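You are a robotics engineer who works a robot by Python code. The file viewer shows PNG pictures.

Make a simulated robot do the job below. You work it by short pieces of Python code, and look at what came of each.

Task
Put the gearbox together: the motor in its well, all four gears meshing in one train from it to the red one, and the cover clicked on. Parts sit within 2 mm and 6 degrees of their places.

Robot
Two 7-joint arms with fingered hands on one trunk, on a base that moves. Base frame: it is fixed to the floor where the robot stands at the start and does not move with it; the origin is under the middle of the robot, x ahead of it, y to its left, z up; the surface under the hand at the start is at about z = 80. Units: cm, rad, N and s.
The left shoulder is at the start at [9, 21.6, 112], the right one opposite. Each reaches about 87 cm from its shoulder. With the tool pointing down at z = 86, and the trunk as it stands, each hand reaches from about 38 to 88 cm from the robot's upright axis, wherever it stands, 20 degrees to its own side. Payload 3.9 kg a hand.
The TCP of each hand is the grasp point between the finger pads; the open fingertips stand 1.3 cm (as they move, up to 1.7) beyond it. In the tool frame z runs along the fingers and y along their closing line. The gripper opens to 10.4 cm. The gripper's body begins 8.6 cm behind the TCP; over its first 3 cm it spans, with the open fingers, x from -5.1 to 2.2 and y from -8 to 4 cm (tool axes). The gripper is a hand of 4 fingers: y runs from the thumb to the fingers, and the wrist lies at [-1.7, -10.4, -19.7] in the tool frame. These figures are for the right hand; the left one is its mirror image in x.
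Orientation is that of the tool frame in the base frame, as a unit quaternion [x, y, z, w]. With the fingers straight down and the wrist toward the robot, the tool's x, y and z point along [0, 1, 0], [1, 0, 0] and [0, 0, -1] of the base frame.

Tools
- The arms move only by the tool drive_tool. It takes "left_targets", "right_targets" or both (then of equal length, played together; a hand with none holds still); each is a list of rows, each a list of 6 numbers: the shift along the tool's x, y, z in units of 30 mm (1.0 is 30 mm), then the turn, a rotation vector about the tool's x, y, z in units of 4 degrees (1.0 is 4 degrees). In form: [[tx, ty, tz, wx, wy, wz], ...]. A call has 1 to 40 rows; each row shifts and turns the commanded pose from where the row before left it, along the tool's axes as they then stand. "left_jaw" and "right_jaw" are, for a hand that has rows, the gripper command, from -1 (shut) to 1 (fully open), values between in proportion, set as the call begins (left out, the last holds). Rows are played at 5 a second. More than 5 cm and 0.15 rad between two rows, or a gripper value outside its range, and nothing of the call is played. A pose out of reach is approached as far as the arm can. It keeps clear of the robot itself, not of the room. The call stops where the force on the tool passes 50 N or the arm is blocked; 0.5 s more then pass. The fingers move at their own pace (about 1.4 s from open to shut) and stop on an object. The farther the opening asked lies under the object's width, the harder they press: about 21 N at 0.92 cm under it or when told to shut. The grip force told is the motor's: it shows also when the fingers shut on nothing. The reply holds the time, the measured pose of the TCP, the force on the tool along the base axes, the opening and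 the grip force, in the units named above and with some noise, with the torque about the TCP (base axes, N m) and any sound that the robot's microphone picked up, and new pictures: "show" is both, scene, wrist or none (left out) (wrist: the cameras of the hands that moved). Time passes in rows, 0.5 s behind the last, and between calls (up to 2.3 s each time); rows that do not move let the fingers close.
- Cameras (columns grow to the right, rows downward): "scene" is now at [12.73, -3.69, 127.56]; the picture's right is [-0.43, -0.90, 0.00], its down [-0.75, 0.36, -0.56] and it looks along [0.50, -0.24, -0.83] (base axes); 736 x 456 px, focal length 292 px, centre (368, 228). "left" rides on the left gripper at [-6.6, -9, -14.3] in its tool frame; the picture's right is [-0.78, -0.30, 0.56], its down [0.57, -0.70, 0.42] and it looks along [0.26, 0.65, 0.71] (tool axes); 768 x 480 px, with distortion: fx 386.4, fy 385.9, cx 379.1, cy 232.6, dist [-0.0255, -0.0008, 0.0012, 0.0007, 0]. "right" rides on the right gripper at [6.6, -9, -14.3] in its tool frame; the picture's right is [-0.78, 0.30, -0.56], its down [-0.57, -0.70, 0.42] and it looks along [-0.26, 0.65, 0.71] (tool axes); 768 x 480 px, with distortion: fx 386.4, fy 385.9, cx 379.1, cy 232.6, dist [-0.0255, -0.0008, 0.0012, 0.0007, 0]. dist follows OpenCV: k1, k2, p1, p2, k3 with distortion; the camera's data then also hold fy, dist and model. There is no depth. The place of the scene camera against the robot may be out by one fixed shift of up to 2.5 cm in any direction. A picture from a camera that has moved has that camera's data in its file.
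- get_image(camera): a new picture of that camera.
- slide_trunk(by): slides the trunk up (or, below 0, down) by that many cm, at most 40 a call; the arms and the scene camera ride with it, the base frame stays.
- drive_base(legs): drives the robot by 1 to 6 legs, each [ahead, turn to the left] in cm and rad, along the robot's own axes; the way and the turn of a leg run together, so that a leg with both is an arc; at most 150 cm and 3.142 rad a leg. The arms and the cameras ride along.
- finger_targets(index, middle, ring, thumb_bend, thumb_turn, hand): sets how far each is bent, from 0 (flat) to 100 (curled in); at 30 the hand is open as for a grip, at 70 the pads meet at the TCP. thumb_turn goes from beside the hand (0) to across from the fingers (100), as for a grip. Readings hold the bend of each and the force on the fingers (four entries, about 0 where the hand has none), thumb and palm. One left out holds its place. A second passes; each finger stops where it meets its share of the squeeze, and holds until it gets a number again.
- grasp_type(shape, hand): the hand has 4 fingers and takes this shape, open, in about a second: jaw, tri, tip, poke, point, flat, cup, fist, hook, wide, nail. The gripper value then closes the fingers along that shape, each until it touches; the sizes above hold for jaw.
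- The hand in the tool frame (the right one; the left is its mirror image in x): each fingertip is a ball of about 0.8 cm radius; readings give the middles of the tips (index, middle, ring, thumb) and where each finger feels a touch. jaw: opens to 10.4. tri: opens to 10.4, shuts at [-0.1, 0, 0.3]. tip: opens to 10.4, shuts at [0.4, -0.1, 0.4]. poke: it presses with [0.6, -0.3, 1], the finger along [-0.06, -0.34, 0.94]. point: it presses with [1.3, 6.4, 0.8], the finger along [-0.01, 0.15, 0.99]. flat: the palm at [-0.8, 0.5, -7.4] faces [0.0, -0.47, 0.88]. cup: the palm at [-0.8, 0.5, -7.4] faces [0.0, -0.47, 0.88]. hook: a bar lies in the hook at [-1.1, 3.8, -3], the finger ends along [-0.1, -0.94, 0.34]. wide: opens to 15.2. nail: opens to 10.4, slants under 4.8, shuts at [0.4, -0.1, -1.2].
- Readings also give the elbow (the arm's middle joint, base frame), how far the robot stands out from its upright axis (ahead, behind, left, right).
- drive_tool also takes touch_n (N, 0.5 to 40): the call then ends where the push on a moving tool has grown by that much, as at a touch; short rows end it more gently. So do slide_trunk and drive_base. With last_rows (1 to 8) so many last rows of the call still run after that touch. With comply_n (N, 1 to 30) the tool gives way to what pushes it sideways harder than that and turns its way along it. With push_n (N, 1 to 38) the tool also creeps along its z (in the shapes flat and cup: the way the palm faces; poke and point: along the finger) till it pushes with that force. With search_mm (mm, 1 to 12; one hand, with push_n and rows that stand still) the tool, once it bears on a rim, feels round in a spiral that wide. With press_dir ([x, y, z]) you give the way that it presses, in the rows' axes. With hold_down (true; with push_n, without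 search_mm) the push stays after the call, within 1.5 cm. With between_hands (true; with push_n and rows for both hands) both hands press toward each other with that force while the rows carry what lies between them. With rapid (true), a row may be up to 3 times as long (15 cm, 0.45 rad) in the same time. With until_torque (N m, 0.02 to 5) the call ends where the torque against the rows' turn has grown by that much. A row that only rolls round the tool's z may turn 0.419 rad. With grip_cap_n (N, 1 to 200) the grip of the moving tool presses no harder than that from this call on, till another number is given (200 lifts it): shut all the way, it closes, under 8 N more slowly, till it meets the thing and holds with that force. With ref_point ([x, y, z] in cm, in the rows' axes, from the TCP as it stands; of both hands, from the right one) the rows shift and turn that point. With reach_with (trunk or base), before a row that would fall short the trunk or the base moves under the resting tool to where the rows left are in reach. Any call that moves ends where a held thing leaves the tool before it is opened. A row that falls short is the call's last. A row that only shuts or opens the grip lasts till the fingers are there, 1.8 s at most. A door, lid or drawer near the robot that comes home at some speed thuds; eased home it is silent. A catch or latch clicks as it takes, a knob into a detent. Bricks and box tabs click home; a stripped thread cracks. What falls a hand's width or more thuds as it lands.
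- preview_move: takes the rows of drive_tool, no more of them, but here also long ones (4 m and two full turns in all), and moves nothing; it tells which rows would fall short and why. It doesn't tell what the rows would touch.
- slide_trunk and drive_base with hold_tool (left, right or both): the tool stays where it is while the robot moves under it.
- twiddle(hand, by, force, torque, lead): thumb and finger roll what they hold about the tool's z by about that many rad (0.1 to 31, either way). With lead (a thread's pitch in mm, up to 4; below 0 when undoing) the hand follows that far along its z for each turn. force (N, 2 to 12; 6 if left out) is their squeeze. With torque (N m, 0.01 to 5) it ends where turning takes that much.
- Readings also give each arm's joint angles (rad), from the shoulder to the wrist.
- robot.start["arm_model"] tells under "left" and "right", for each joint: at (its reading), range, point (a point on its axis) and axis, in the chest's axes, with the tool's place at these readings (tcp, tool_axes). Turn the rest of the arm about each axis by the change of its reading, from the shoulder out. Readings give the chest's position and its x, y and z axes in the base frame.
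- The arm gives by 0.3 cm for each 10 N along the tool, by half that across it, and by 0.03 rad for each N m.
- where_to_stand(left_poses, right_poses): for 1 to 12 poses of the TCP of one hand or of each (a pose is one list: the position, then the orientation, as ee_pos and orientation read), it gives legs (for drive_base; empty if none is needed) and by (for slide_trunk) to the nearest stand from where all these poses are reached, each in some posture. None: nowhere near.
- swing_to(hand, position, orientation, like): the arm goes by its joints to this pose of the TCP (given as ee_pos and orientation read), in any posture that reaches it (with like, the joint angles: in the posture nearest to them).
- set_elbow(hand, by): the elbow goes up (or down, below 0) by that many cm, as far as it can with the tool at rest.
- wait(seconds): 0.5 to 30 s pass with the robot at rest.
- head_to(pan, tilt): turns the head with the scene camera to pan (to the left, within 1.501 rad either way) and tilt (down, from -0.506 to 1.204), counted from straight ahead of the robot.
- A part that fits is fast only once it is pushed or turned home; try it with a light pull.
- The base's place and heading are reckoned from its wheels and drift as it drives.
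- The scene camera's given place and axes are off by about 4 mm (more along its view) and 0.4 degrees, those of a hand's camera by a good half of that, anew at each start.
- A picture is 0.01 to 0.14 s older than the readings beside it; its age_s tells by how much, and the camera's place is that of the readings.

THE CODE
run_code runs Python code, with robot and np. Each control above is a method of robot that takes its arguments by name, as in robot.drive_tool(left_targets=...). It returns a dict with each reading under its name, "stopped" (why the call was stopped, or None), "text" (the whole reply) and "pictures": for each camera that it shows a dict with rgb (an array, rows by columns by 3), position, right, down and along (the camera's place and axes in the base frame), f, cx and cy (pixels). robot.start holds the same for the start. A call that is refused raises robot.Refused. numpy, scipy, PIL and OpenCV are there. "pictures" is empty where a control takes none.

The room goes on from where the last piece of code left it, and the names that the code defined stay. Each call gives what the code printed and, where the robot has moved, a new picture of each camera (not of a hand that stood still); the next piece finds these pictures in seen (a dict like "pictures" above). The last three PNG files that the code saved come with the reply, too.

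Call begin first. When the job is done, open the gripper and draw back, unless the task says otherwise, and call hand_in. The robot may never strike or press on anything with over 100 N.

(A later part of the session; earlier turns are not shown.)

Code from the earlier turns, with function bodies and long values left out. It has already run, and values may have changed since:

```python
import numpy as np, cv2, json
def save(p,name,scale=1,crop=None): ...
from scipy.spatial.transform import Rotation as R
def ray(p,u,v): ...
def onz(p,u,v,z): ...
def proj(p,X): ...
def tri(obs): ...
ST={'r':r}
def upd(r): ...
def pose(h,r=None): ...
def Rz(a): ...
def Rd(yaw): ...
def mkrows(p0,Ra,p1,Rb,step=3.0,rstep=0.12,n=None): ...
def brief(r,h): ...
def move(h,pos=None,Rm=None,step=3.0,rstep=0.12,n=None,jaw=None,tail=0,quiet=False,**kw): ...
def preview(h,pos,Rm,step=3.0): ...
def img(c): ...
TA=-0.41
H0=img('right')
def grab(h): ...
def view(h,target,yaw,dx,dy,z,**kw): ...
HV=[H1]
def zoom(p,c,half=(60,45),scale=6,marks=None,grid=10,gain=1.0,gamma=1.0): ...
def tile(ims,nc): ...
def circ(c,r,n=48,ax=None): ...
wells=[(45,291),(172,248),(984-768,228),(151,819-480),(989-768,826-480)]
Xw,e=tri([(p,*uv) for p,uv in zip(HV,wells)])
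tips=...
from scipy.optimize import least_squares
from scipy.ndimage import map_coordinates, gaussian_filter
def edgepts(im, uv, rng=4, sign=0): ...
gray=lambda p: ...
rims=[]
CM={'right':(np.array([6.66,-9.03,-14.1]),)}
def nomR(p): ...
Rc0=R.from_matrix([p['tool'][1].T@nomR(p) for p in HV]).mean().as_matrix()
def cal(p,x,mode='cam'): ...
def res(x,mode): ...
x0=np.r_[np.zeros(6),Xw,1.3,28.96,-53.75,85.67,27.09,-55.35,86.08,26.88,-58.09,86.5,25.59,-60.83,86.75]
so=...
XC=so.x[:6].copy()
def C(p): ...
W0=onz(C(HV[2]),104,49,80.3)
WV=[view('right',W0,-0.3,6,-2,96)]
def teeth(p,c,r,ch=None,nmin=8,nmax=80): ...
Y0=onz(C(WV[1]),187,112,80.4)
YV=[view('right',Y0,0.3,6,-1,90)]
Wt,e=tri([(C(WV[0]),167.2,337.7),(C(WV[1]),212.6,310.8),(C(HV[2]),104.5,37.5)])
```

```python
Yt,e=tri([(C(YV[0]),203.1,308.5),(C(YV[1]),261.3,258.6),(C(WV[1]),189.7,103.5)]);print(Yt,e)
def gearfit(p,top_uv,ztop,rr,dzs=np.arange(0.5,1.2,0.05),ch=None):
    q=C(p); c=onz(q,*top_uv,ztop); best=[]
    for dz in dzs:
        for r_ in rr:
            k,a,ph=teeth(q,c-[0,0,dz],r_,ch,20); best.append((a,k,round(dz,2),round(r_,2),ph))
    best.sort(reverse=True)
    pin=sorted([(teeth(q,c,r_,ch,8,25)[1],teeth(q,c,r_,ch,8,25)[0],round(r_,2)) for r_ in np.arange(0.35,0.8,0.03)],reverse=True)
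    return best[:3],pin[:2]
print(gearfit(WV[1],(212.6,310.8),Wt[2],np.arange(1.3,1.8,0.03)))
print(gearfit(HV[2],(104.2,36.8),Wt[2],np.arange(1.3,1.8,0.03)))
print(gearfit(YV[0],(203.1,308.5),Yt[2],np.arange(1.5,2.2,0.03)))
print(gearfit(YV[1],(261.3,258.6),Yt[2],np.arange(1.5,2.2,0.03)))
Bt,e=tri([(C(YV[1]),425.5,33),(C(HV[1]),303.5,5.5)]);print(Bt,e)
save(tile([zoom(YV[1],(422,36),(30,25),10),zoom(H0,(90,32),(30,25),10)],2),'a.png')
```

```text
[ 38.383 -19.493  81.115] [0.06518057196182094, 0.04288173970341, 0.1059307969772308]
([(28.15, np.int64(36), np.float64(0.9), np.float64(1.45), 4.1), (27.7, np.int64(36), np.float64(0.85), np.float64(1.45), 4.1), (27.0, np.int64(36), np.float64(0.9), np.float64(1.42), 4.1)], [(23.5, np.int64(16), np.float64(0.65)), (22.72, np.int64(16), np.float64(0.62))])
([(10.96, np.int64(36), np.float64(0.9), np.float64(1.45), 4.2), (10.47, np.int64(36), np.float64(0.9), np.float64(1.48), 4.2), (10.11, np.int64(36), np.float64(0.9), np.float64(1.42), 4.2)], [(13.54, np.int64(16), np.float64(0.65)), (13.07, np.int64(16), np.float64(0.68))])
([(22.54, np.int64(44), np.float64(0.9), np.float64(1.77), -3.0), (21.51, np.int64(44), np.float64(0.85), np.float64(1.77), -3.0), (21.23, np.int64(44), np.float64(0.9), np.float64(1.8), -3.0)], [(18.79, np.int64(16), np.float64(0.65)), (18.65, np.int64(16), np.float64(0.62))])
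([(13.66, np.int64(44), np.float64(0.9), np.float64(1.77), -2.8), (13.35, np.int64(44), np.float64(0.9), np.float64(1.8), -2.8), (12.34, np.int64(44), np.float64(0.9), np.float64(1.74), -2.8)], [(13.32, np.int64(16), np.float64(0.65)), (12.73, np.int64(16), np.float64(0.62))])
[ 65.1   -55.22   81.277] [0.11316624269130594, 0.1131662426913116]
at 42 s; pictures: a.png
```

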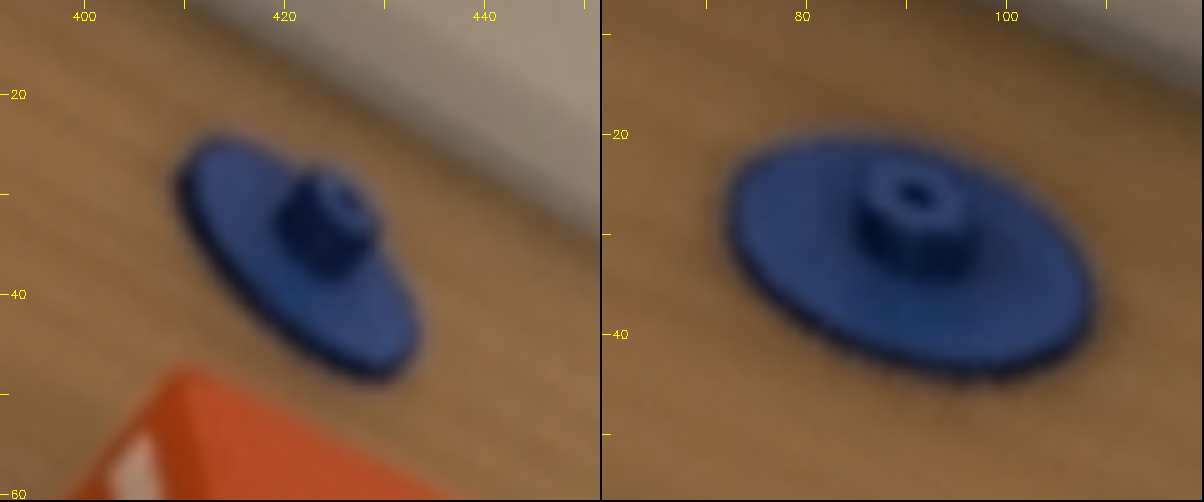

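```python
r=move('right',[30,-32,100],Rd(-0.8))
def jaw(h,v,n=1,**kw):
    r=upd(robot.drive_tool(**{h+'_targets':[[0.]*6]*n,h+'_jaw':v},**kw)); return r
ims=[]
for sh in ('tip','nail','tri'):
    r=upd(robot.grasp_type(shape=sh,hand='right'))
    print(sh,r['right_gripper_width'],r['right_fingertips'],r['right_bend'])
    for v in (-0.2,-0.5,-0.72,-1):
        r=jaw('right',v,2)
        print('  ',v,r['right_gripper_width'],r['right_fingertips'],r['right_bend'],r['right_grasp_force'])
        if v==-0.72: ims.append(img('right')['rgb'][100:400,230:730])
    r=jaw('right',1,2)
save(tile(ims,2),'a.png',1.5)
```

```text
t=43.4 right pos=[ 29.96 -31.91 100.04] yaw=-0.802 z=[-0.002 -0.001 -1.   ] F=[-0.1, 0.6, -0.6] w=10.35 g=0.1 stop=None
    ["right joints allow a turn about the tool's z of: [1.92, -4.538]"]
tip 9.82 [[1.26, 5.85, 0.25], [-1.09, -0.31, -4.13], [-3.04, -0.69, -5.13], [-0.04, -6.02, 0.04]] [32.0, 90.0, 93.0, 30.0, 98.0]
   -0.2 4.04 [[0.92, 2.7, 0.52], [-1.18, -0.33, -4.47], [-3.0, -0.67, -5.41], [-0.03, -3.01, 0.28]] [54.0, 93.0, 95.0, 56.0, 100.0] 0.0
   -0.5 2.47 [[0.81, 1.97, 0.39], [-1.15, -0.34, -4.58], [-3.0, -0.67, -5.41], [0.01, -2.23, 0.3]] [61.0, 93.0, 95.0, 61.0, 100.0] 0.0
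   -0.72 1.38 [[0.77, 1.44, 0.36], [-1.05, -0.45, -4.58], [-3.0, -0.67, -5.41], [-0.01, -1.56, 0.25]] [65.0, 93.0, 95.0, 65.0, 100.0] 0.1
   -1 0.0 [[0.64, -0.5, -0.04], [-0.98, -0.36, -5.0], [-3.05, -0.68, -5.73], [-0.49, 0.32, -0.04]] [74.0, 95.0, 98.0, 70.0, 100.0] 21.4
nail 9.46 [[1.2, 5.68, 0.47], [-1.1, -0.38, -4.66], [-2.94, -0.72, -5.41], [-0.05, -6.01, 0.12]] [32.0, 93.0, 95.0, 36.0, 98.0]
   -0.2 4.12 [[1.01, 2.79, -1.15], [-1.1, -0.38, -4.66], [-2.94, -0.72, -5.41], [-0.03, -2.86, -1.28]] [64.0, 93.0, 95.0, 42.0, 100.0] 0.1
   -0.5 2.7 [[0.83, 1.9, -1.17], [-1.1, -0.38, -4.66], [-2.94, -0.72, -5.41], [0.17, -2.2, -1.33]] [71.0, 93.0, 95.0, 50.0, 100.0] 0.1
   -0.72 1.45 [[0.84, 1.42, -1.15], [-1.1, -0.38, -4.66], [-2.94, -0.72, -5.41], [0.08, -1.65, -1.3]] [73.0, 93.0, 95.0, 50.0, 100.0] 0.0
   -1 0.0 [[0.64, 0.14, -1.31], [-1.1, -0.39, -4.99], [-2.95, -0.71, -5.76], [-0.07, -0.5, -1.55]] [77.0, 95.0, 97.0, 56.0, 100.0] 20.4
tri 9.21 [[1.25, 5.64, 0.23], [-1.04, 5.29, 0.35], [-3.03, -0.72, -5.36], [0.06, -5.94, 0.03]] [31.0, 35.0, 95.0, 36.0, 98.0]
   -0.2 4.09 [[0.89, 2.8, 0.32], [-1.13, 2.85, 0.38], [-3.03, -0.72, -5.36], [-0.03, -2.95, 0.27]] [54.0, 54.0, 95.0, 55.0, 100.0] 0.1
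   -0.5 2.57 [[0.92, 2.13, 0.37], [-1.09, 2.16, 0.43], [-3.03, -0.72, -5.36], [-0.07, -2.15, 0.32]] [60.0, 60.0, 95.0, 60.0, 100.0] 0.1
   -0.72 1.19 [[0.78, 1.44, 0.36], [-1.07, 1.54, 0.41], [-3.03, -0.72, -5.36], [-0.01, -1.61, 0.3]] [64.0, 64.0, 95.0, 65.0, 100.0] 0.1
   -1 0.0 [[0.69, 0.58, 0.4], [-1.08, 0.22, 0.14], [-2.97, -0.71, -5.68], [-0.08, -0.2, 0.1]] [70.0, 72.0, 97.0, 70.0, 100.0] 20.9
at 75 s; pictures: scene, right, a.png
```

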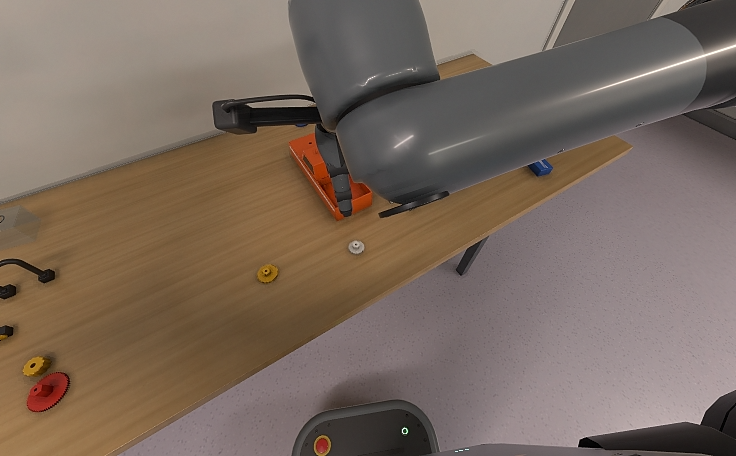

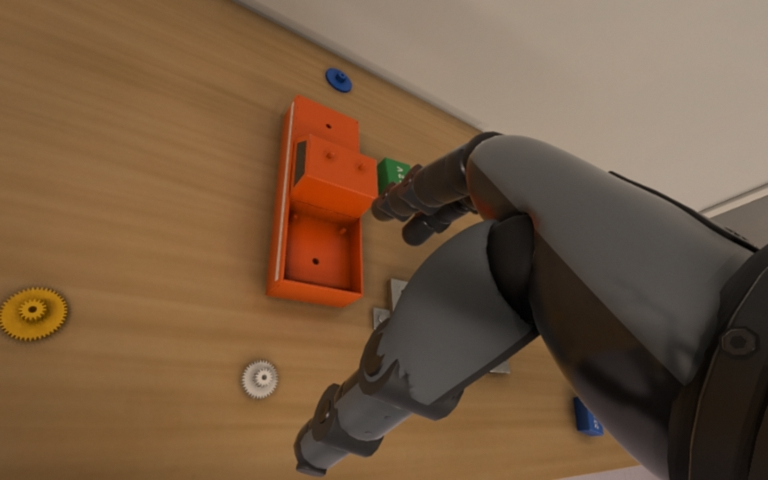

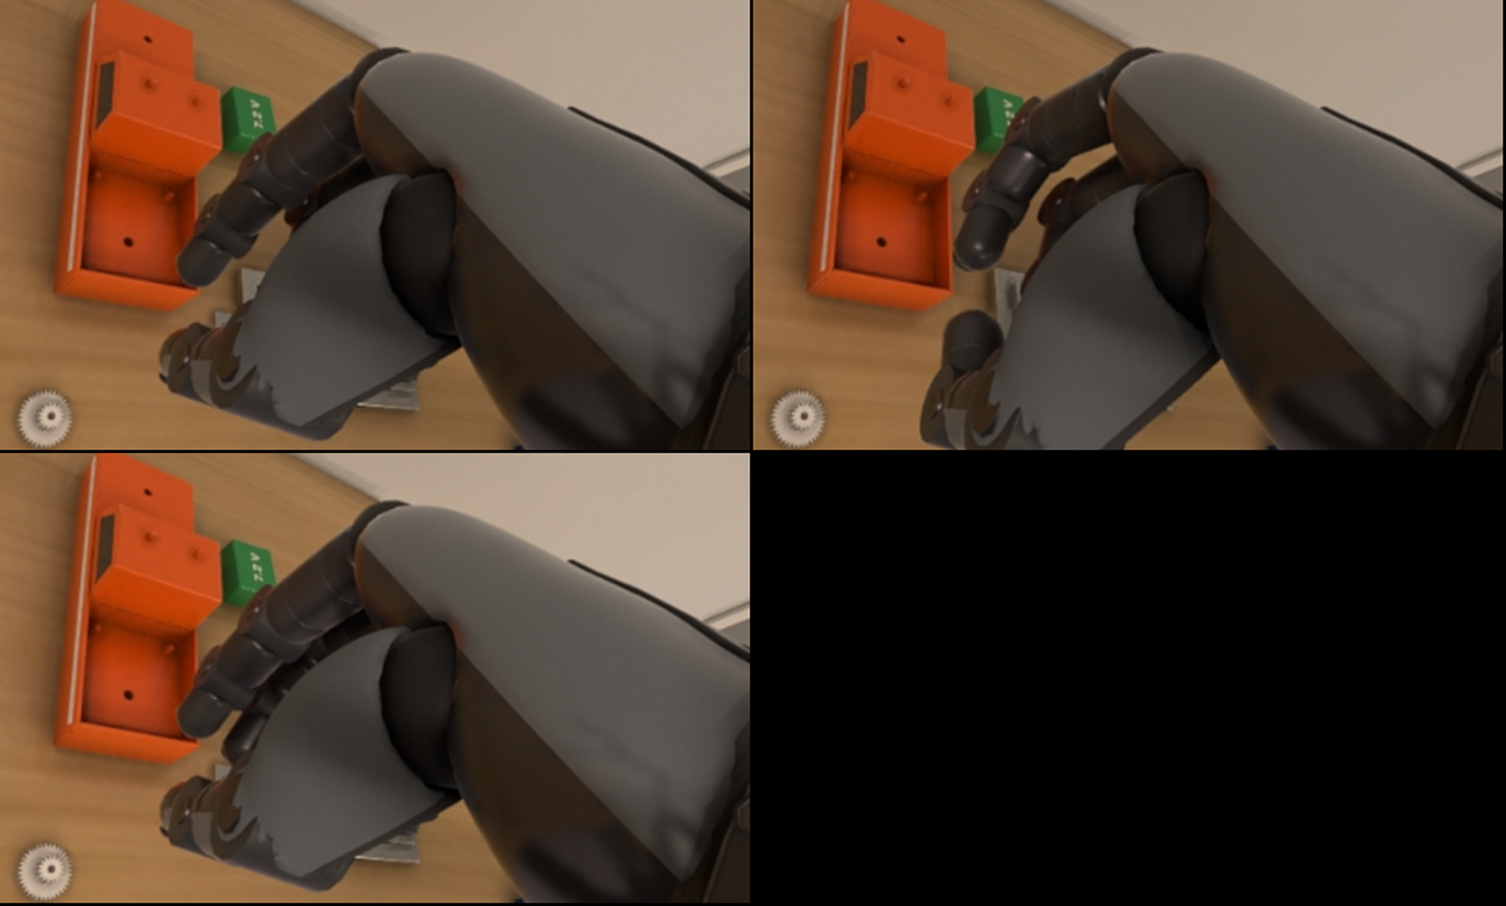

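```python
AM=robot.start['arm_model']
def chest(r=None):
    r=r or ST['r']; return np.array(r['chest position']),np.array(r['chest axes']).T
def fk(h,q,full=False):
    m=AM[h]; Rm=np.eye(3); t=np.zeros(3); pts=[]
    for i in range(7):
        a=np.array(m['axis'][i]);a=a/np.linalg.norm(a);c=np.array(m['point'][i]); pts.append(Rm@c+t)
        Ri=R.from_rotvec(a*(q[i]-m['at'][i])).as_matrix(); t=t+Rm@(c-Ri@c); Rm=Rm@Ri
    cp,cR=chest()
    P=cp+cR@(Rm@np.array(m['tcp'])+t); Rt=cR@Rm@np.array(m['tool_axes']).T
    return (P,Rt,np.array([cp+cR@x for x in pts])) if full else (P,Rt)
def ik(h,P,Rt,q0,w=0.02):
    rg=np.array(AM[h]['range'])
    def f(q):
        p,Rm=fk(h,q); return np.r_[(p-P),30*R.from_matrix(Rt.T@Rm).as_rotvec(),w*(q-q0)]
    so=least_squares(f,np.clip(q0,rg[:,0]+.11,rg[:,1]-.11),bounds=(rg[:,0]+.1,rg[:,1]-.1))
    return so.x,np.linalg.norm(so.fun[:6])
for h in('left','right'):
    q=np.array(ST['r'][h+'_joint angles']);p,Rm,pts=fk(h,q,True);print(h,q,p,pose(h)[0],pts[3],ST['r'][h+'_elbow'])
Pl=np.array([53,-10,112.])
q,e=ik('left',Pl,Rd(-0.8),np.array([0.9,1.5,-0.4,2.0,1.4,-1.4,0.7]));print(q,e,fk('left',q,True)[2])
r=upd(robot.grasp_type(shape='tip',hand='right'))
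r=move('right',[22,-50,102],Rd(-0.8))
r=move('left',Pl,Rd(-0.7))
r=upd(robot.swing_to(hand='left',position=list(Pl),orientation=list(R.from_matrix(Rd(-0.8)).as_quat()),like=list(q)))
brief(r,'left');print(r['left_joint angles'])
```

```text
left [ 0.92   2.093 -0.648  1.838 -1.312  1.154 -2.724] [ 61.989  -7.827 110.09 ] [ 62.11  -7.94 110.09] [ 38.591  29.345 123.493] [38.64, 29.57, 123.7]
right [ 1.62   1.052 -1.25   2.48   1.189 -1.604  1.796] [ 29.874 -31.806 100.04 ] [ 29.95 -31.91 100.04] [ -4.487 -49.34  119.066] [-4.45, -49.67, 119.05]
[ 0.443  1.335  0.354  2.352  1.455 -1.854  0.805] 3.7720413273363676e-05 [[ 15.798   5.941 109.798]
 [ 21.317  10.168 109.986]
 [ 28.555  14.667 108.369]
 [ 46.904  23.568 106.66 ]
 [ 47.029  15.447 114.523]
 [ 46.926  -1.335 131.652]
 [ 49.229  -3.709 127.26 ]]
t=77.3 right pos=[ 22.09 -50.04 101.79] yaw=-0.798 z=[ 0.002  0.001 -1.   ] F=[0.4, -1.5, 0.3] w=9.8 g=0.0 stop=None
    ["right joints allow a turn about the tool's z of: [1.92, -4.014]"]
t=79.4 left pos=[ 53.11  -9.95 111.98] yaw=-0.695 z=[-0.002  0.004 -1.   ] F=[-0.1, -0.7, -0.3] w=10.37 g=0.1 stop=None
    ["left joints allow a turn about the tool's z of: [0.175, -0.698]"]
t=85.7 left pos=[ 52.94 -10.09 111.98] yaw=-0.798 z=[ 0.  0. -1.] F=[-0.7, -0.4, -0.1] w=10.38 g=0.1 stop=None
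[0.326, 1.478, 0.424, 2.347, 1.541, -1.724, 0.819]
at 86 s; pictures: scene, right, left
```

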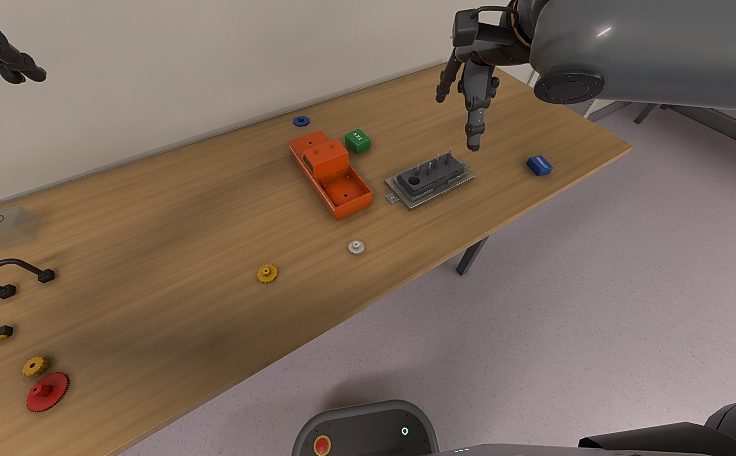

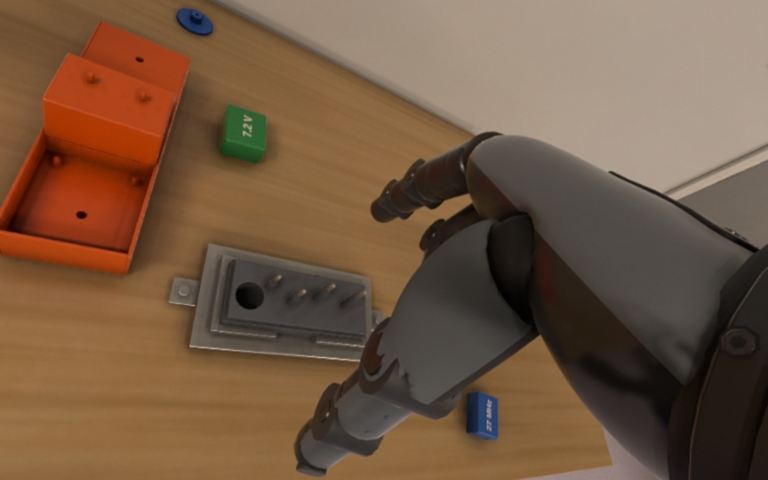

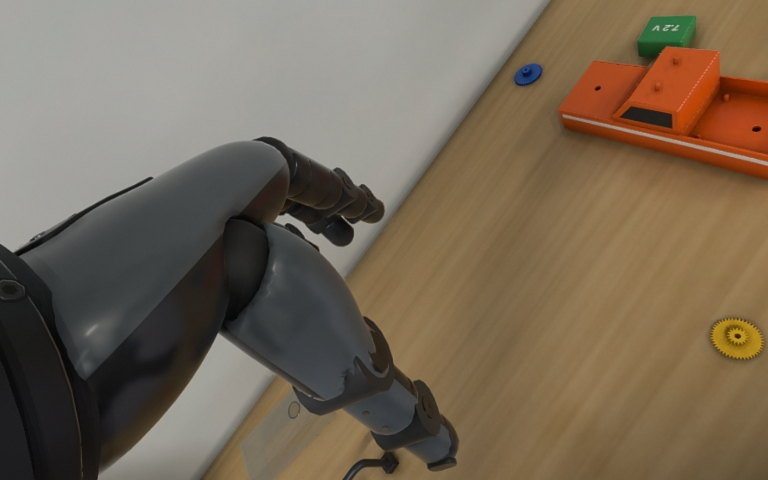

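```python
r=move('right',[22,-50,106],Rd(-0.8))
r=upd(robot.drive_base(legs=[[0,1.2]]))
print(r['stopped'],r['robot x, y, heading'],r['chest axes'])
r=upd(robot.head_to(pan=0.0,tilt=0.9))
M0=np.array([65,27,80.])
MV=[view('right',M0,0.2,8,2,104)]
save(MV[0],'a.png',2)
```

```text
t=88.5 right pos=[ 22.07 -49.93 106.04] yaw=-0.800 z=[ 0.  0. -1.] F=[0.2, 0.1, 0.6] w=9.8 g=0.1 stop=None
    ["right joints allow a turn about the tool's z of: [2.443, -3.84]"]
None [0.1, 0.18, 0.362] [[0.9364, 0.3508, -0.0001], [-0.3508, 0.9364, -0.0002], [0.0, 0.0003, 1.0]]
t=95.9 right pos=[ 64.73  18.68 103.94] yaw=0.207 z=[ 0.003 -0.003 -1.   ] F=[0.8, -0.5, 0.0] w=9.8 g=0.1 stop=None
    ["right joints allow a turn about the tool's z of: [1.396, -1.92]"]
at 96 s; pictures: scene, right, left, a.png
```

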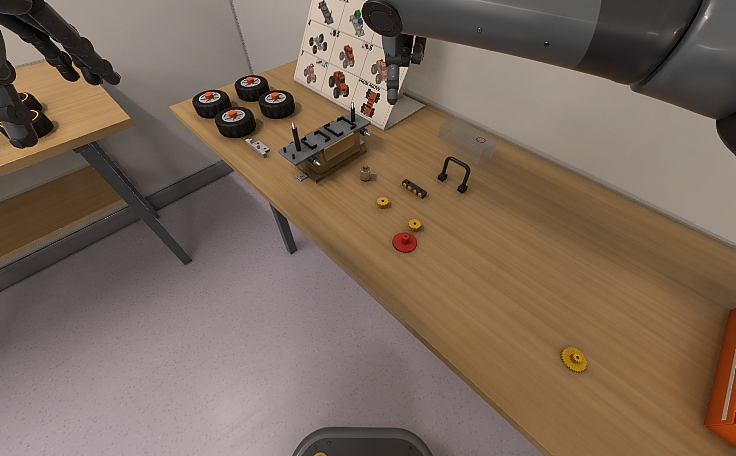

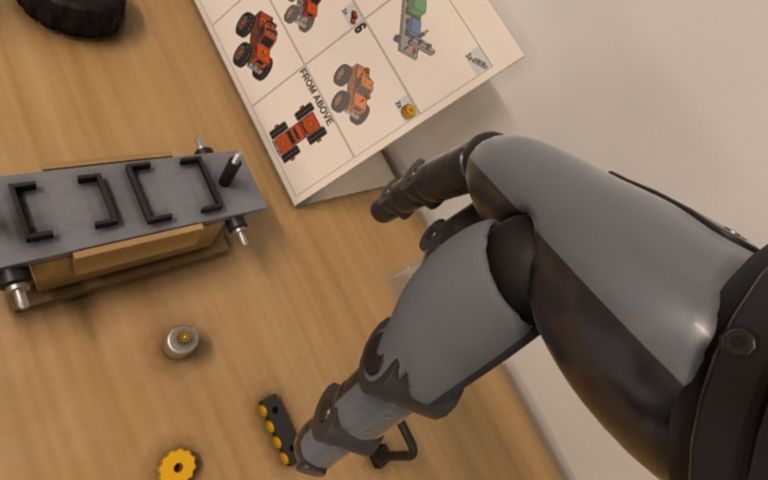

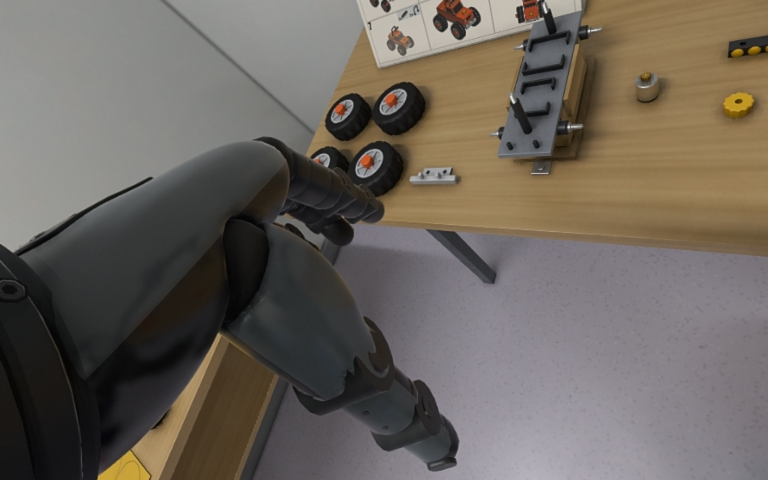

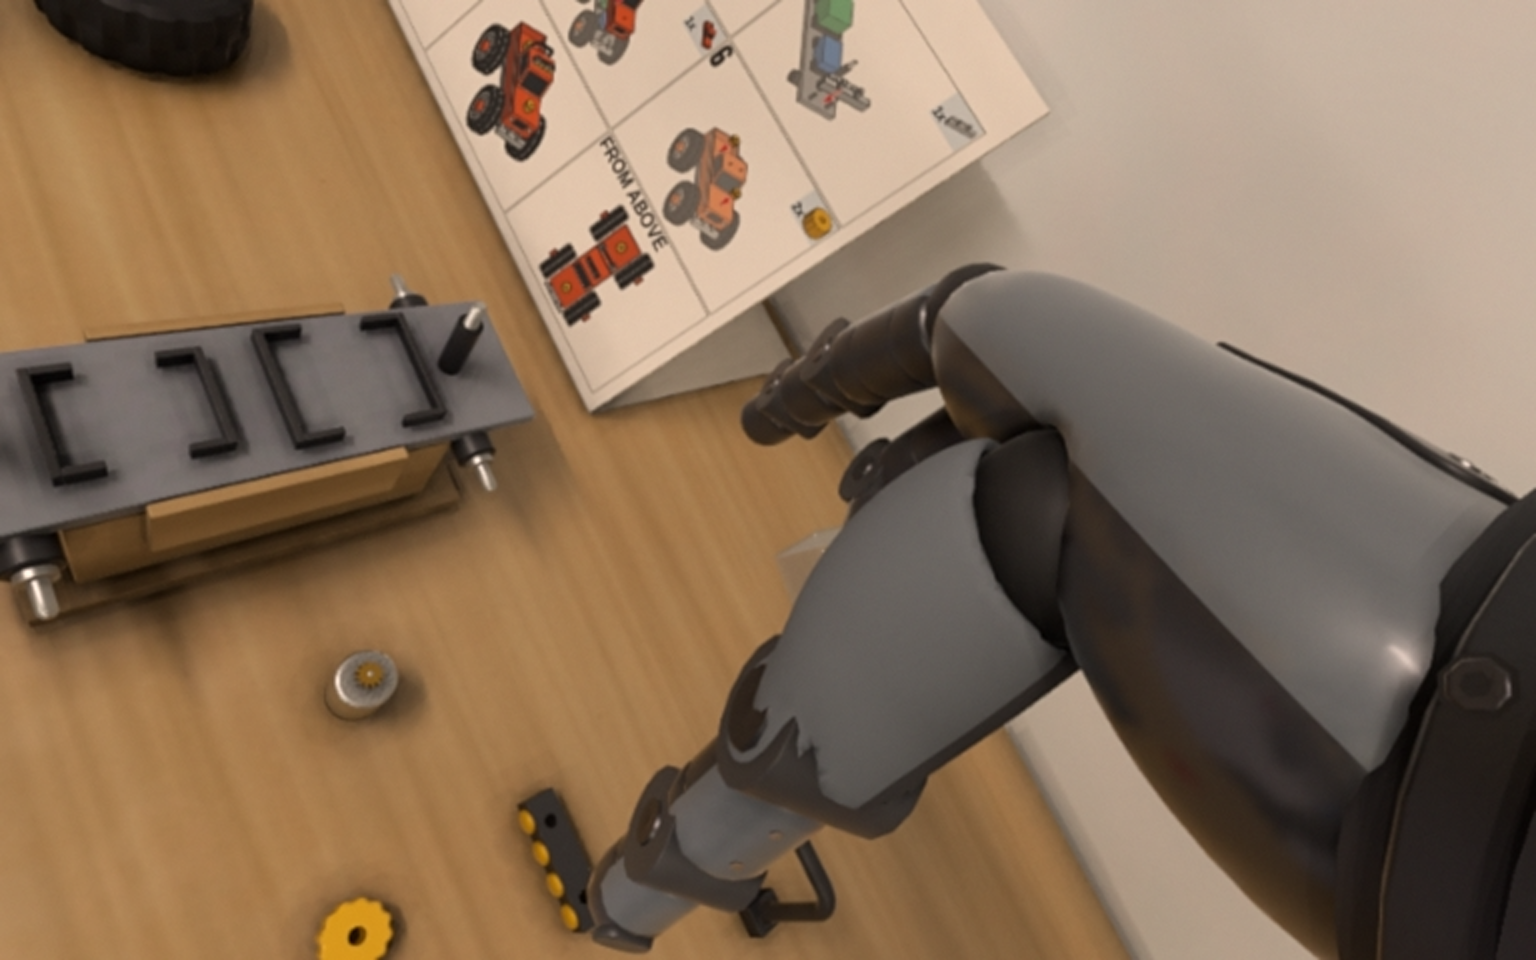

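```python
Lm=seen['left']; q=C(MV[0])
def ab(P): 
    P=np.array(P); return np.array([P[0]*np.cos(TA)+P[1]*np.sin(TA),-P[0]*np.sin(TA)+P[1]*np.cos(TA),P[2]])
for n,a,b in [('motor tip',(185,337),(645.5,74.5)),('axle near',(23,307),(583,126)),('axle far',(245,244),(601,29)),('post far',(239,154),(540,2)),('plate corner',(266,209),(583,11))]:
    X,e=tri([(q,*a),(Lm,*b)]);print(n,X,ab(X),e)
print(ab(onz(Lm,511,93,95)),ab(onz(Lm,511,93,97)),ab(onz(Lm,528,131,87.5)))
Mt=tri([(q,185,337),(Lm,645.5,74.5)])[0]
MV.append(view('right',Mt,0.3,4,3,94))
save(tile([zoom(MV[1],proj(C(MV[1]),Mt-[0,0,2]),(45,45),8),zoom(Lm,(647,86),(30,30),12)],2),'a.png')
```

```text
motor tip [64.103 23.994 84.112] [49.226 47.557 84.112] [0.04451106436999968, 0.04451106436998895]
axle near [58.263 32.325 86.381] [40.549 52.87  86.381] [0.0858698473392933, 0.08586984733932088]
axle far [72.488 26.239 86.403] [56.022 52.959 86.403] [0.10682935617139605, 0.10682935617139377]
post far [74.546 31.635 92.716] [55.758 58.728 92.716] [0.2106824502442337, 0.21068245024424992]
plate corner [75.854 27.303 87.715] [58.684 55.276 87.715] [0.1276220169447785, 0.12762201694479405]
[39.062 58.321 95.   ] [37.132 57.254 97.   ] [39.637 58.701 87.5  ]
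t=99.8 right pos=[62.49 19.33 94.05] yaw=0.294 z=[ 0.  0. -1.] F=[-0.2, -0.2, 0.1] w=9.8 g=0.0 stop=None
    ["right joints allow a turn about the tool's z of: [1.745, -2.094]"]
at 100 s; pictures: scene, right, a.png
```

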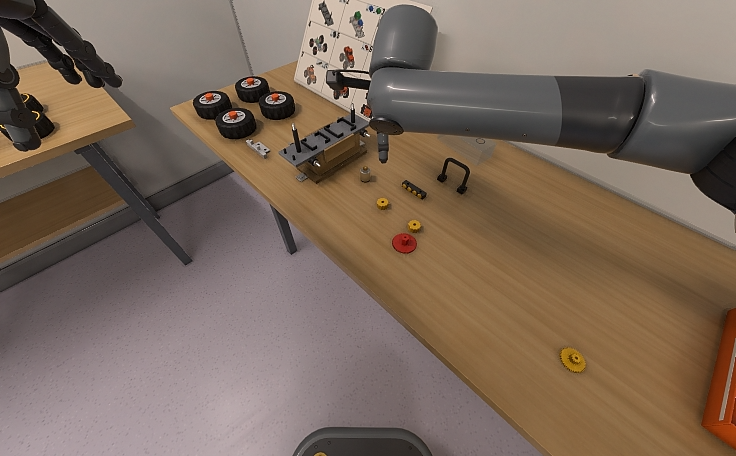

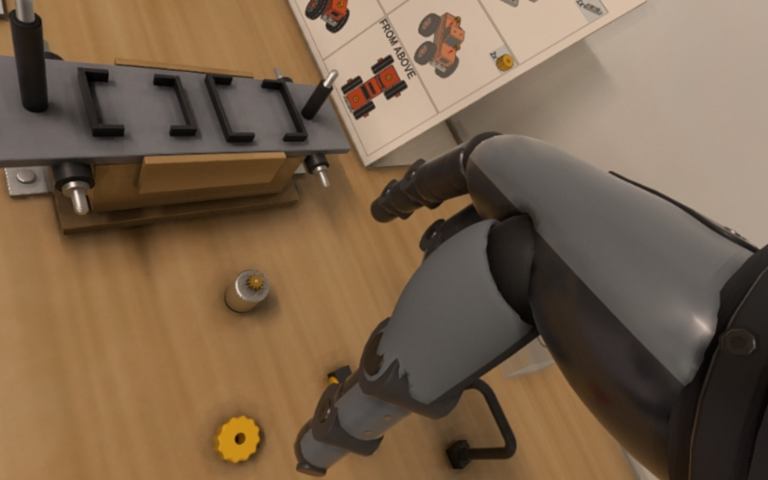

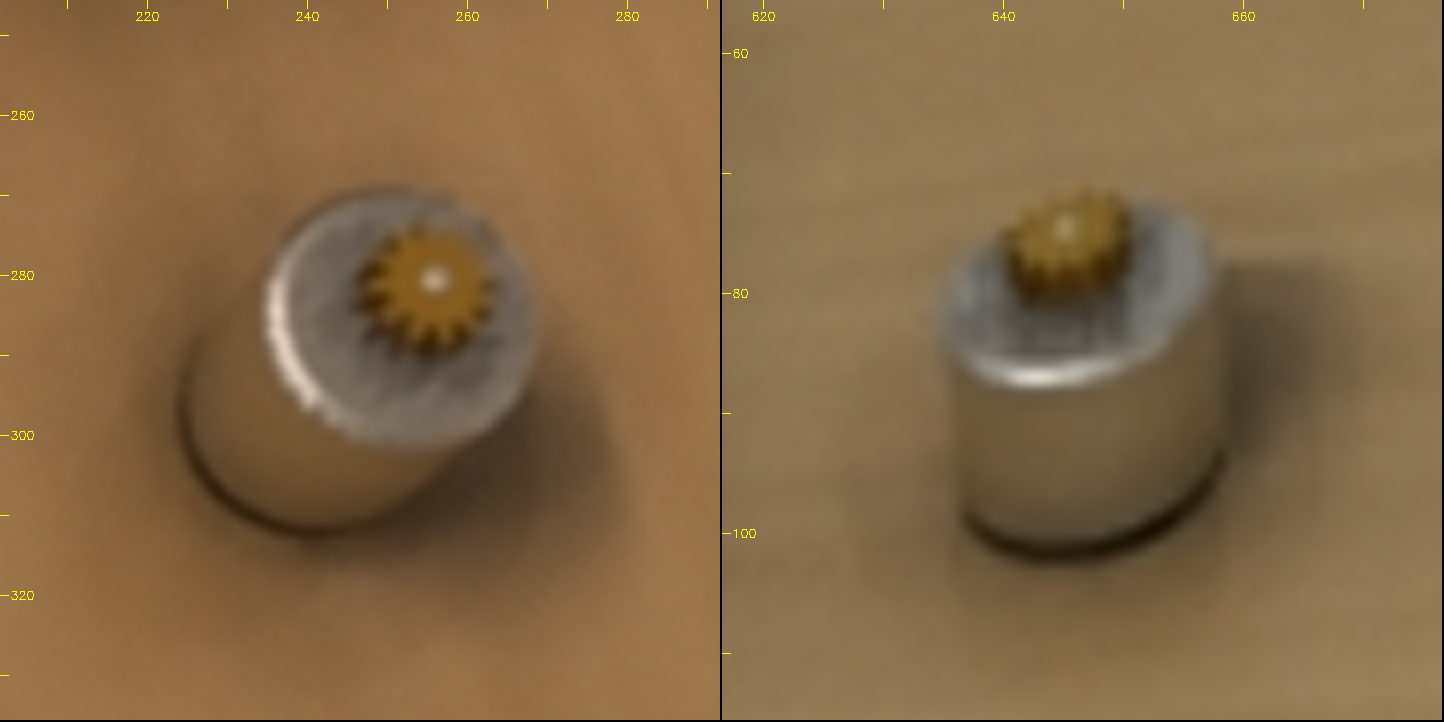

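```python
Mt,e=tri([(C(MV[0]),184.8,337.2),(C(MV[1]),255.8,280.6),(Lm,645.2,74.6)]);print(Mt,e)
q=C(MV[1]); c=onz(q,255.8,280.6,Mt[2]);print(c)
def motor_marks(q,c,zt=83.0,zb=80.0,r=1.15):
    return [proj(q,circ([c[0],c[1],zt],r)),proj(q,circ([c[0],c[1],zb],r)),proj(q,c)]
save(tile([zoom(MV[1],(247,288),(45,45),8,motor_marks(q,c)),zoom(Lm,(647,86),(30,30),12,motor_marks(Lm,Mt))],2),'a.png')
```

```text
[64.083 24.038 84.161] [0.007068924129440537, 0.0571811575411984, 0.055267493103016097]
[64.115 24.088 84.161]
at 100 s; pictures: a.png
```

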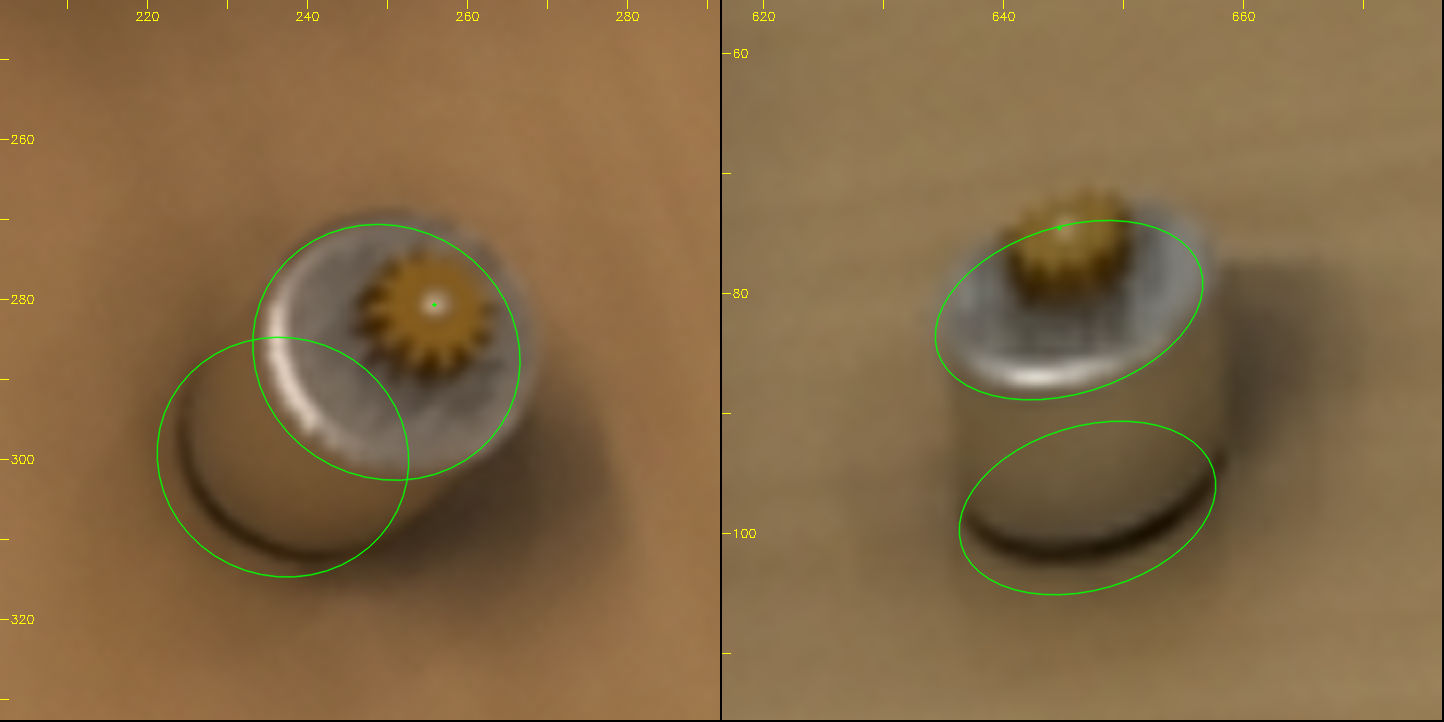

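```python
def tcp_for(X,Rm,off): return np.array(X,float)-Rm@np.array(off,float)
def fine(h,pos,Rm,tol=0.04,it=3,**kw):
    for i in range(it):
        p,Ra=pose(h)
        if np.linalg.norm(p-pos)<tol and np.linalg.norm(R.from_matrix(Ra.T@Rm).as_rotvec())<0.005: break
        r=move(h,pos,Rm,tail=1,quiet=True,**kw)
        if r['stopped']: break
    brief(ST['r'],h); return ST['r']
def hand(h='right'):
    r=ST['r']; print('  tips',r[h+'_fingertips'],'ff',r[h+'_finger forces'],'w',r[h+'_gripper_width'],'g',r[h+'_grasp_force'],[ (k,v) for k,v in r.items() if 'touch' in k])
r=upd(robot.grasp_type(shape='tri',hand='right'))
Rg=Rd(-0.1)
Mx=np.array([64.10,24.07,82.75])
Pg=tcp_for(Mx,Rg,[-0.1,0.1,0.35])
r=move('right',Pg+[0,0,8],Rg,jaw=-0.15)
r=move('right',Pg+[0,0,3.2],Rg,step=1.5,tail=2,touch_n=4)
hand()
p=grab('right');q=C(p)
save(zoom(p,(350,320),(90,80),6,motor_marks(q,np.r_[Mx[:2],84.16],83.35,80.6,1.2)),'a.png')
```

```text
t=104.1 right pos=[63.83 24.28 91.08] yaw=-0.099 z=[-0.003  0.003 -1.   ] F=[-0.2, -0.6, -0.7] w=4.69 g=1.6 stop=None
    ["right joints allow a turn about the tool's z of: [0.873, -2.094]"]
t=106.6 right pos=[63.99 24.21 86.25] yaw=-0.098 z=[-0.001  0.001 -1.   ] F=[0.6, -0.4, 0.8] w=4.4 g=0.1 stop=None
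    ["right joints allow a turn about the tool's z of: [0.873, -2.094]"]
  tips [[0.84, 3.0, 0.42], [-1.1, 2.88, 0.39], [-3.06, -0.61, -5.34], [0.06, -3.11, 0.33]] ff [0.0, 0.1, 0.1, 0.0, 0.0, 0.1] w 4.4 g 0.1 []
at 107 s; pictures: scene, right, a.png
```

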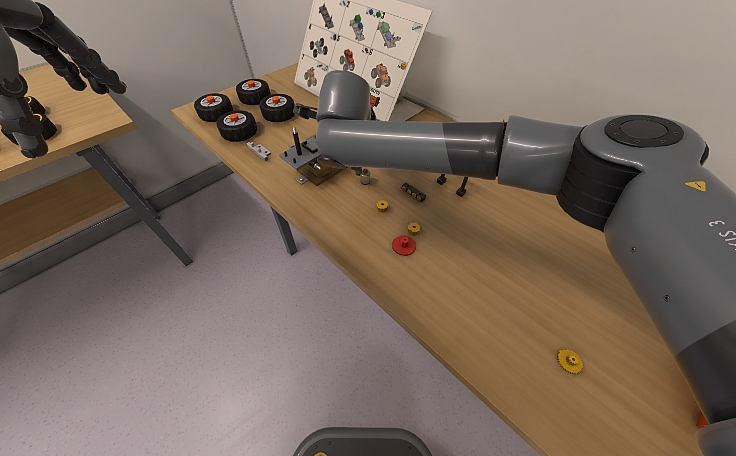

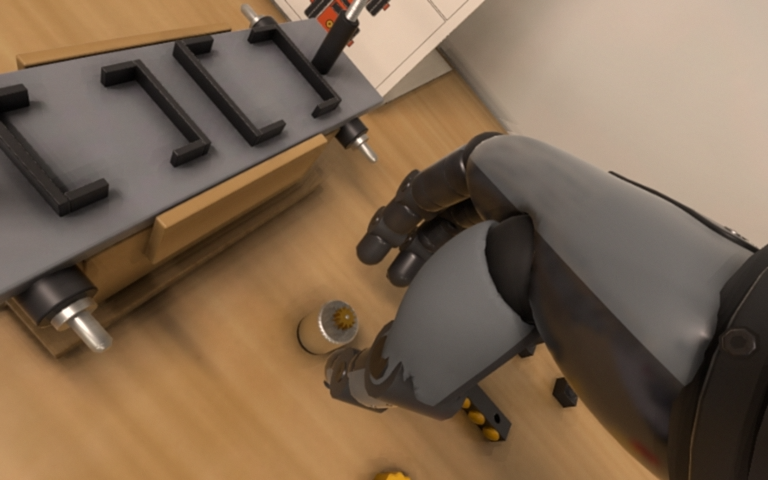

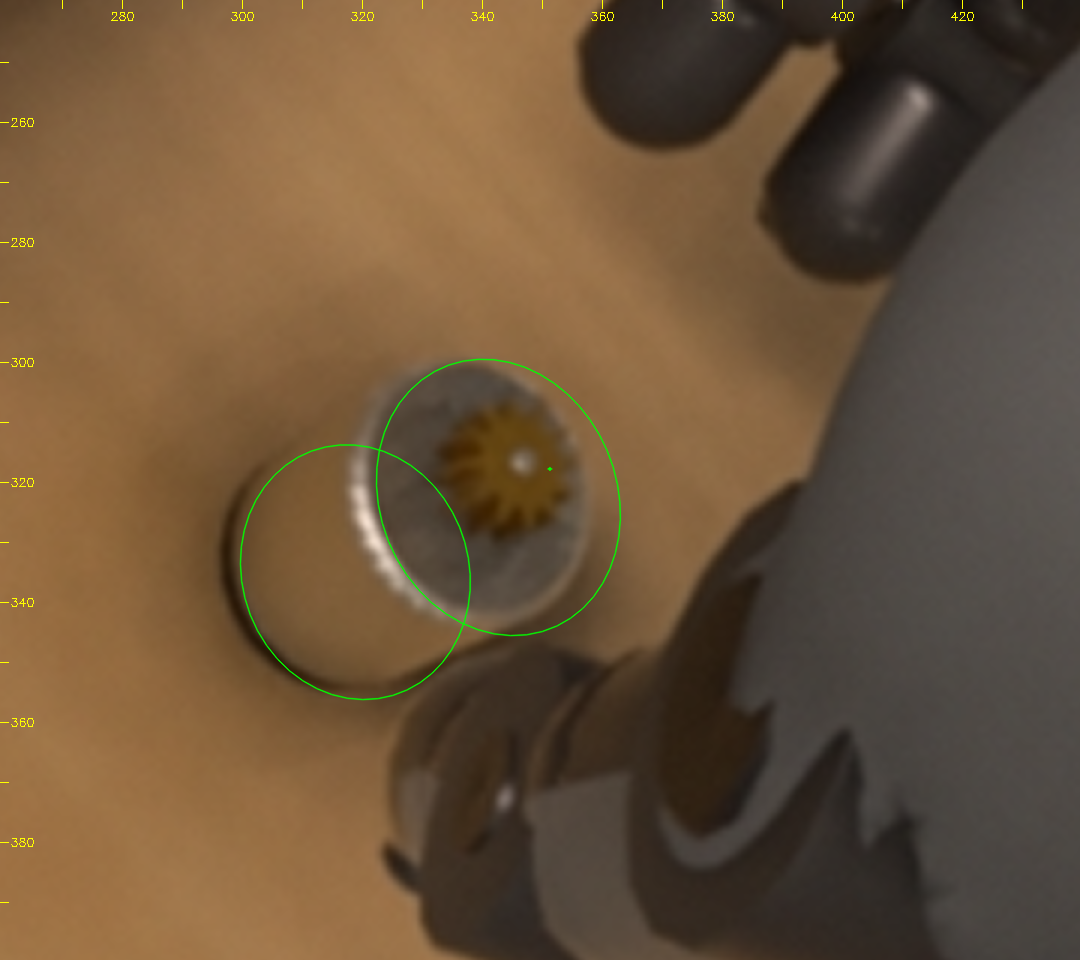

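```python
MV.append(p)
print(ST['r']['chest position'])
print(tri([(C(MV[0]),184.8,337.2),(C(MV[1]),255.8,280.6),(C(MV[2]),346.5,316.4)]))
print(tri([(C(MV[0]),184.8,337.2),(C(MV[1]),255.8,280.6),(C(MV[2]),346.5,316.4),(Lm,645.2,74.6)]))
print(tri([((MV[0]),184.8,337.2),((MV[1]),255.8,280.6),((MV[2]),346.5,316.4),(Lm,645.2,74.6)]))
for pp in MV:
    t,Rm=pp['tool'];print(Rm.T@(pp['position']-t),Rm.T@pp['along'],Rm.T@pp['right'])
def ballmarks(p,q,tips,r=0.8):
    t,Rm=p['tool'];out=[]
    for f in tips:
        X=t+Rm@np.array(f); out.append(proj(q,circ(X,r,ax=X-q['position'])))
    return out
ft=ST['r']['right_fingertips']
save(zoom(p,(370,300),(80,100),5,ballmarks(p,C(p),[ft[0],ft[1],ft[3]])+[(m,(255,0,0)) for m in ballmarks(p,p,[ft[0],ft[1],ft[3]])],gain=1.5),'a.png')
t,Rm=p['tool'];print(Rm.T@(C(p)['position']-t))
```

```text
[0.01, 0.06, 110.75]
(array([64.287, 24.094, 83.687]), [0.07825043824140089, 0.06354759722169225, 0.03184026664269866])
(array([64.215, 24.07 , 83.891]), [0.057058139659861624, 0.04559526200741626, 0.13514479650311534, 0.1390101847733712])
(array([64.051, 24.394, 84.029]), [0.11108495543892821, 0.15173581396578403, 0.3085831856971555, 0.4164442448702778])
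[  6.775  -8.935 -14.184] [-0.266  0.648  0.713] [-0.776  0.296 -0.558]
[  6.691  -9.165 -14.27 ] [-0.264  0.648  0.714] [-0.776  0.297 -0.556]
[  6.684  -8.923 -14.318] [-0.263  0.647  0.716] [-0.779  0.296 -0.553]
[  6.37   -9.123 -14.244]
at 107 s; pictures: a.png
```

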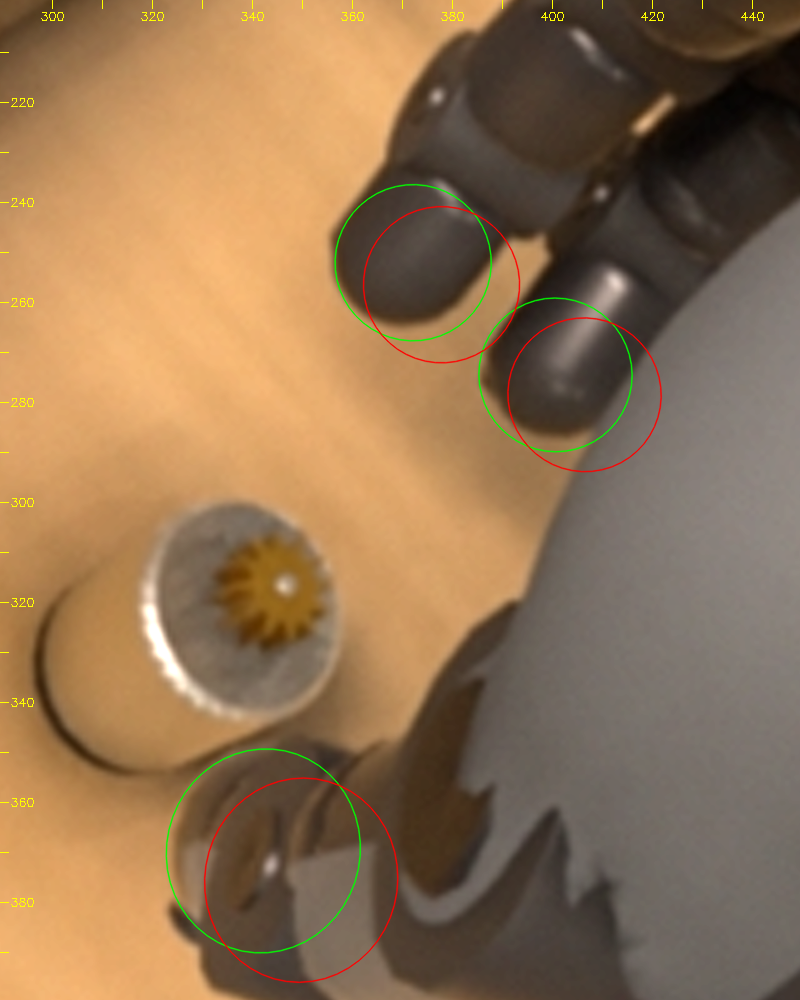

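```python
Mx=np.array([64.29,24.09,82.35])
Pg=tcp_for(Mx,Rg,[-0.1,0.1,0.38])
r=move('right',Pg+[0,0,2.5],Rg,step=1.0,touch_n=4)
r=move('right',Pg,Rg,step=0.6,touch_n=4,tail=1)
fine('right',Pg,Rg,it=1)
p=grab('right');MV.append(p)
a=zoom(p,(375,310),(70,70),5,motor_marks(C(p),np.r_[Mx[:2],83.69],82.9,80.1,1.15))
r=jaw('right',-1,3,grip_cap_n=8);brief(r,'right');hand()
p=grab('right');MV.append(p)
b=zoom(p,(375,310),(70,70),5,motor_marks(C(p),np.r_[Mx[:2],83.69],82.9,80.1,1.15))
save(tile([a,b],2),'a.png')
```

```text
t=107.5 right pos=[64.28 24.12 85.23] yaw=-0.099 z=[ 0.001 -0.004 -1.   ] F=[-0.3, -0.3, -0.5] w=4.4 g=0.0 stop=None
    ["right joints allow a turn about the tool's z of: [0.698, -2.094]"]
t=109.0 right pos=[64.14 24.31 82.84] yaw=-0.100 z=[-0.003  0.003 -1.   ] F=[0.6, 0.6, 0.2] w=4.4 g=0.0 stop=None
    ["right joints allow a turn about the tool's z of: [0.698, -2.094]"]
t=109.4 right pos=[64.15 24.21 82.68] yaw=-0.100 z=[-0.003  0.003 -1.   ] F=[0.0, 0.3, 0.4] w=4.4 g=0.1 stop=None
    ["right joints allow a turn about the tool's z of: [0.698, -2.094]"]
t=111.7 right pos=[64.15 24.21 82.67] yaw=-0.100 z=[-0.003  0.003 -1.   ] F=[0.6, -1.4, -0.9] w=1.73 g=8.0 stop=None
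    ["right joints allow a turn about the tool's z of: [0.698, -2.094]"]
  tips [[0.74, 1.47, 0.37], [-1.08, 1.31, 0.41], [-3.01, -0.6, -6.25], [-0.03, -1.81, 0.3]] ff [3.6, 3.7, 0.0, 0.1, 7.0, 0.0] w 1.73 g 8.0 [('right_touch', [[0.6, 1.02, 0.43], [-0.72, 0.92, 0.4], None, [0.01, -1.27, 0.32]])]
at 112 s; pictures: scene, right, a.png
```

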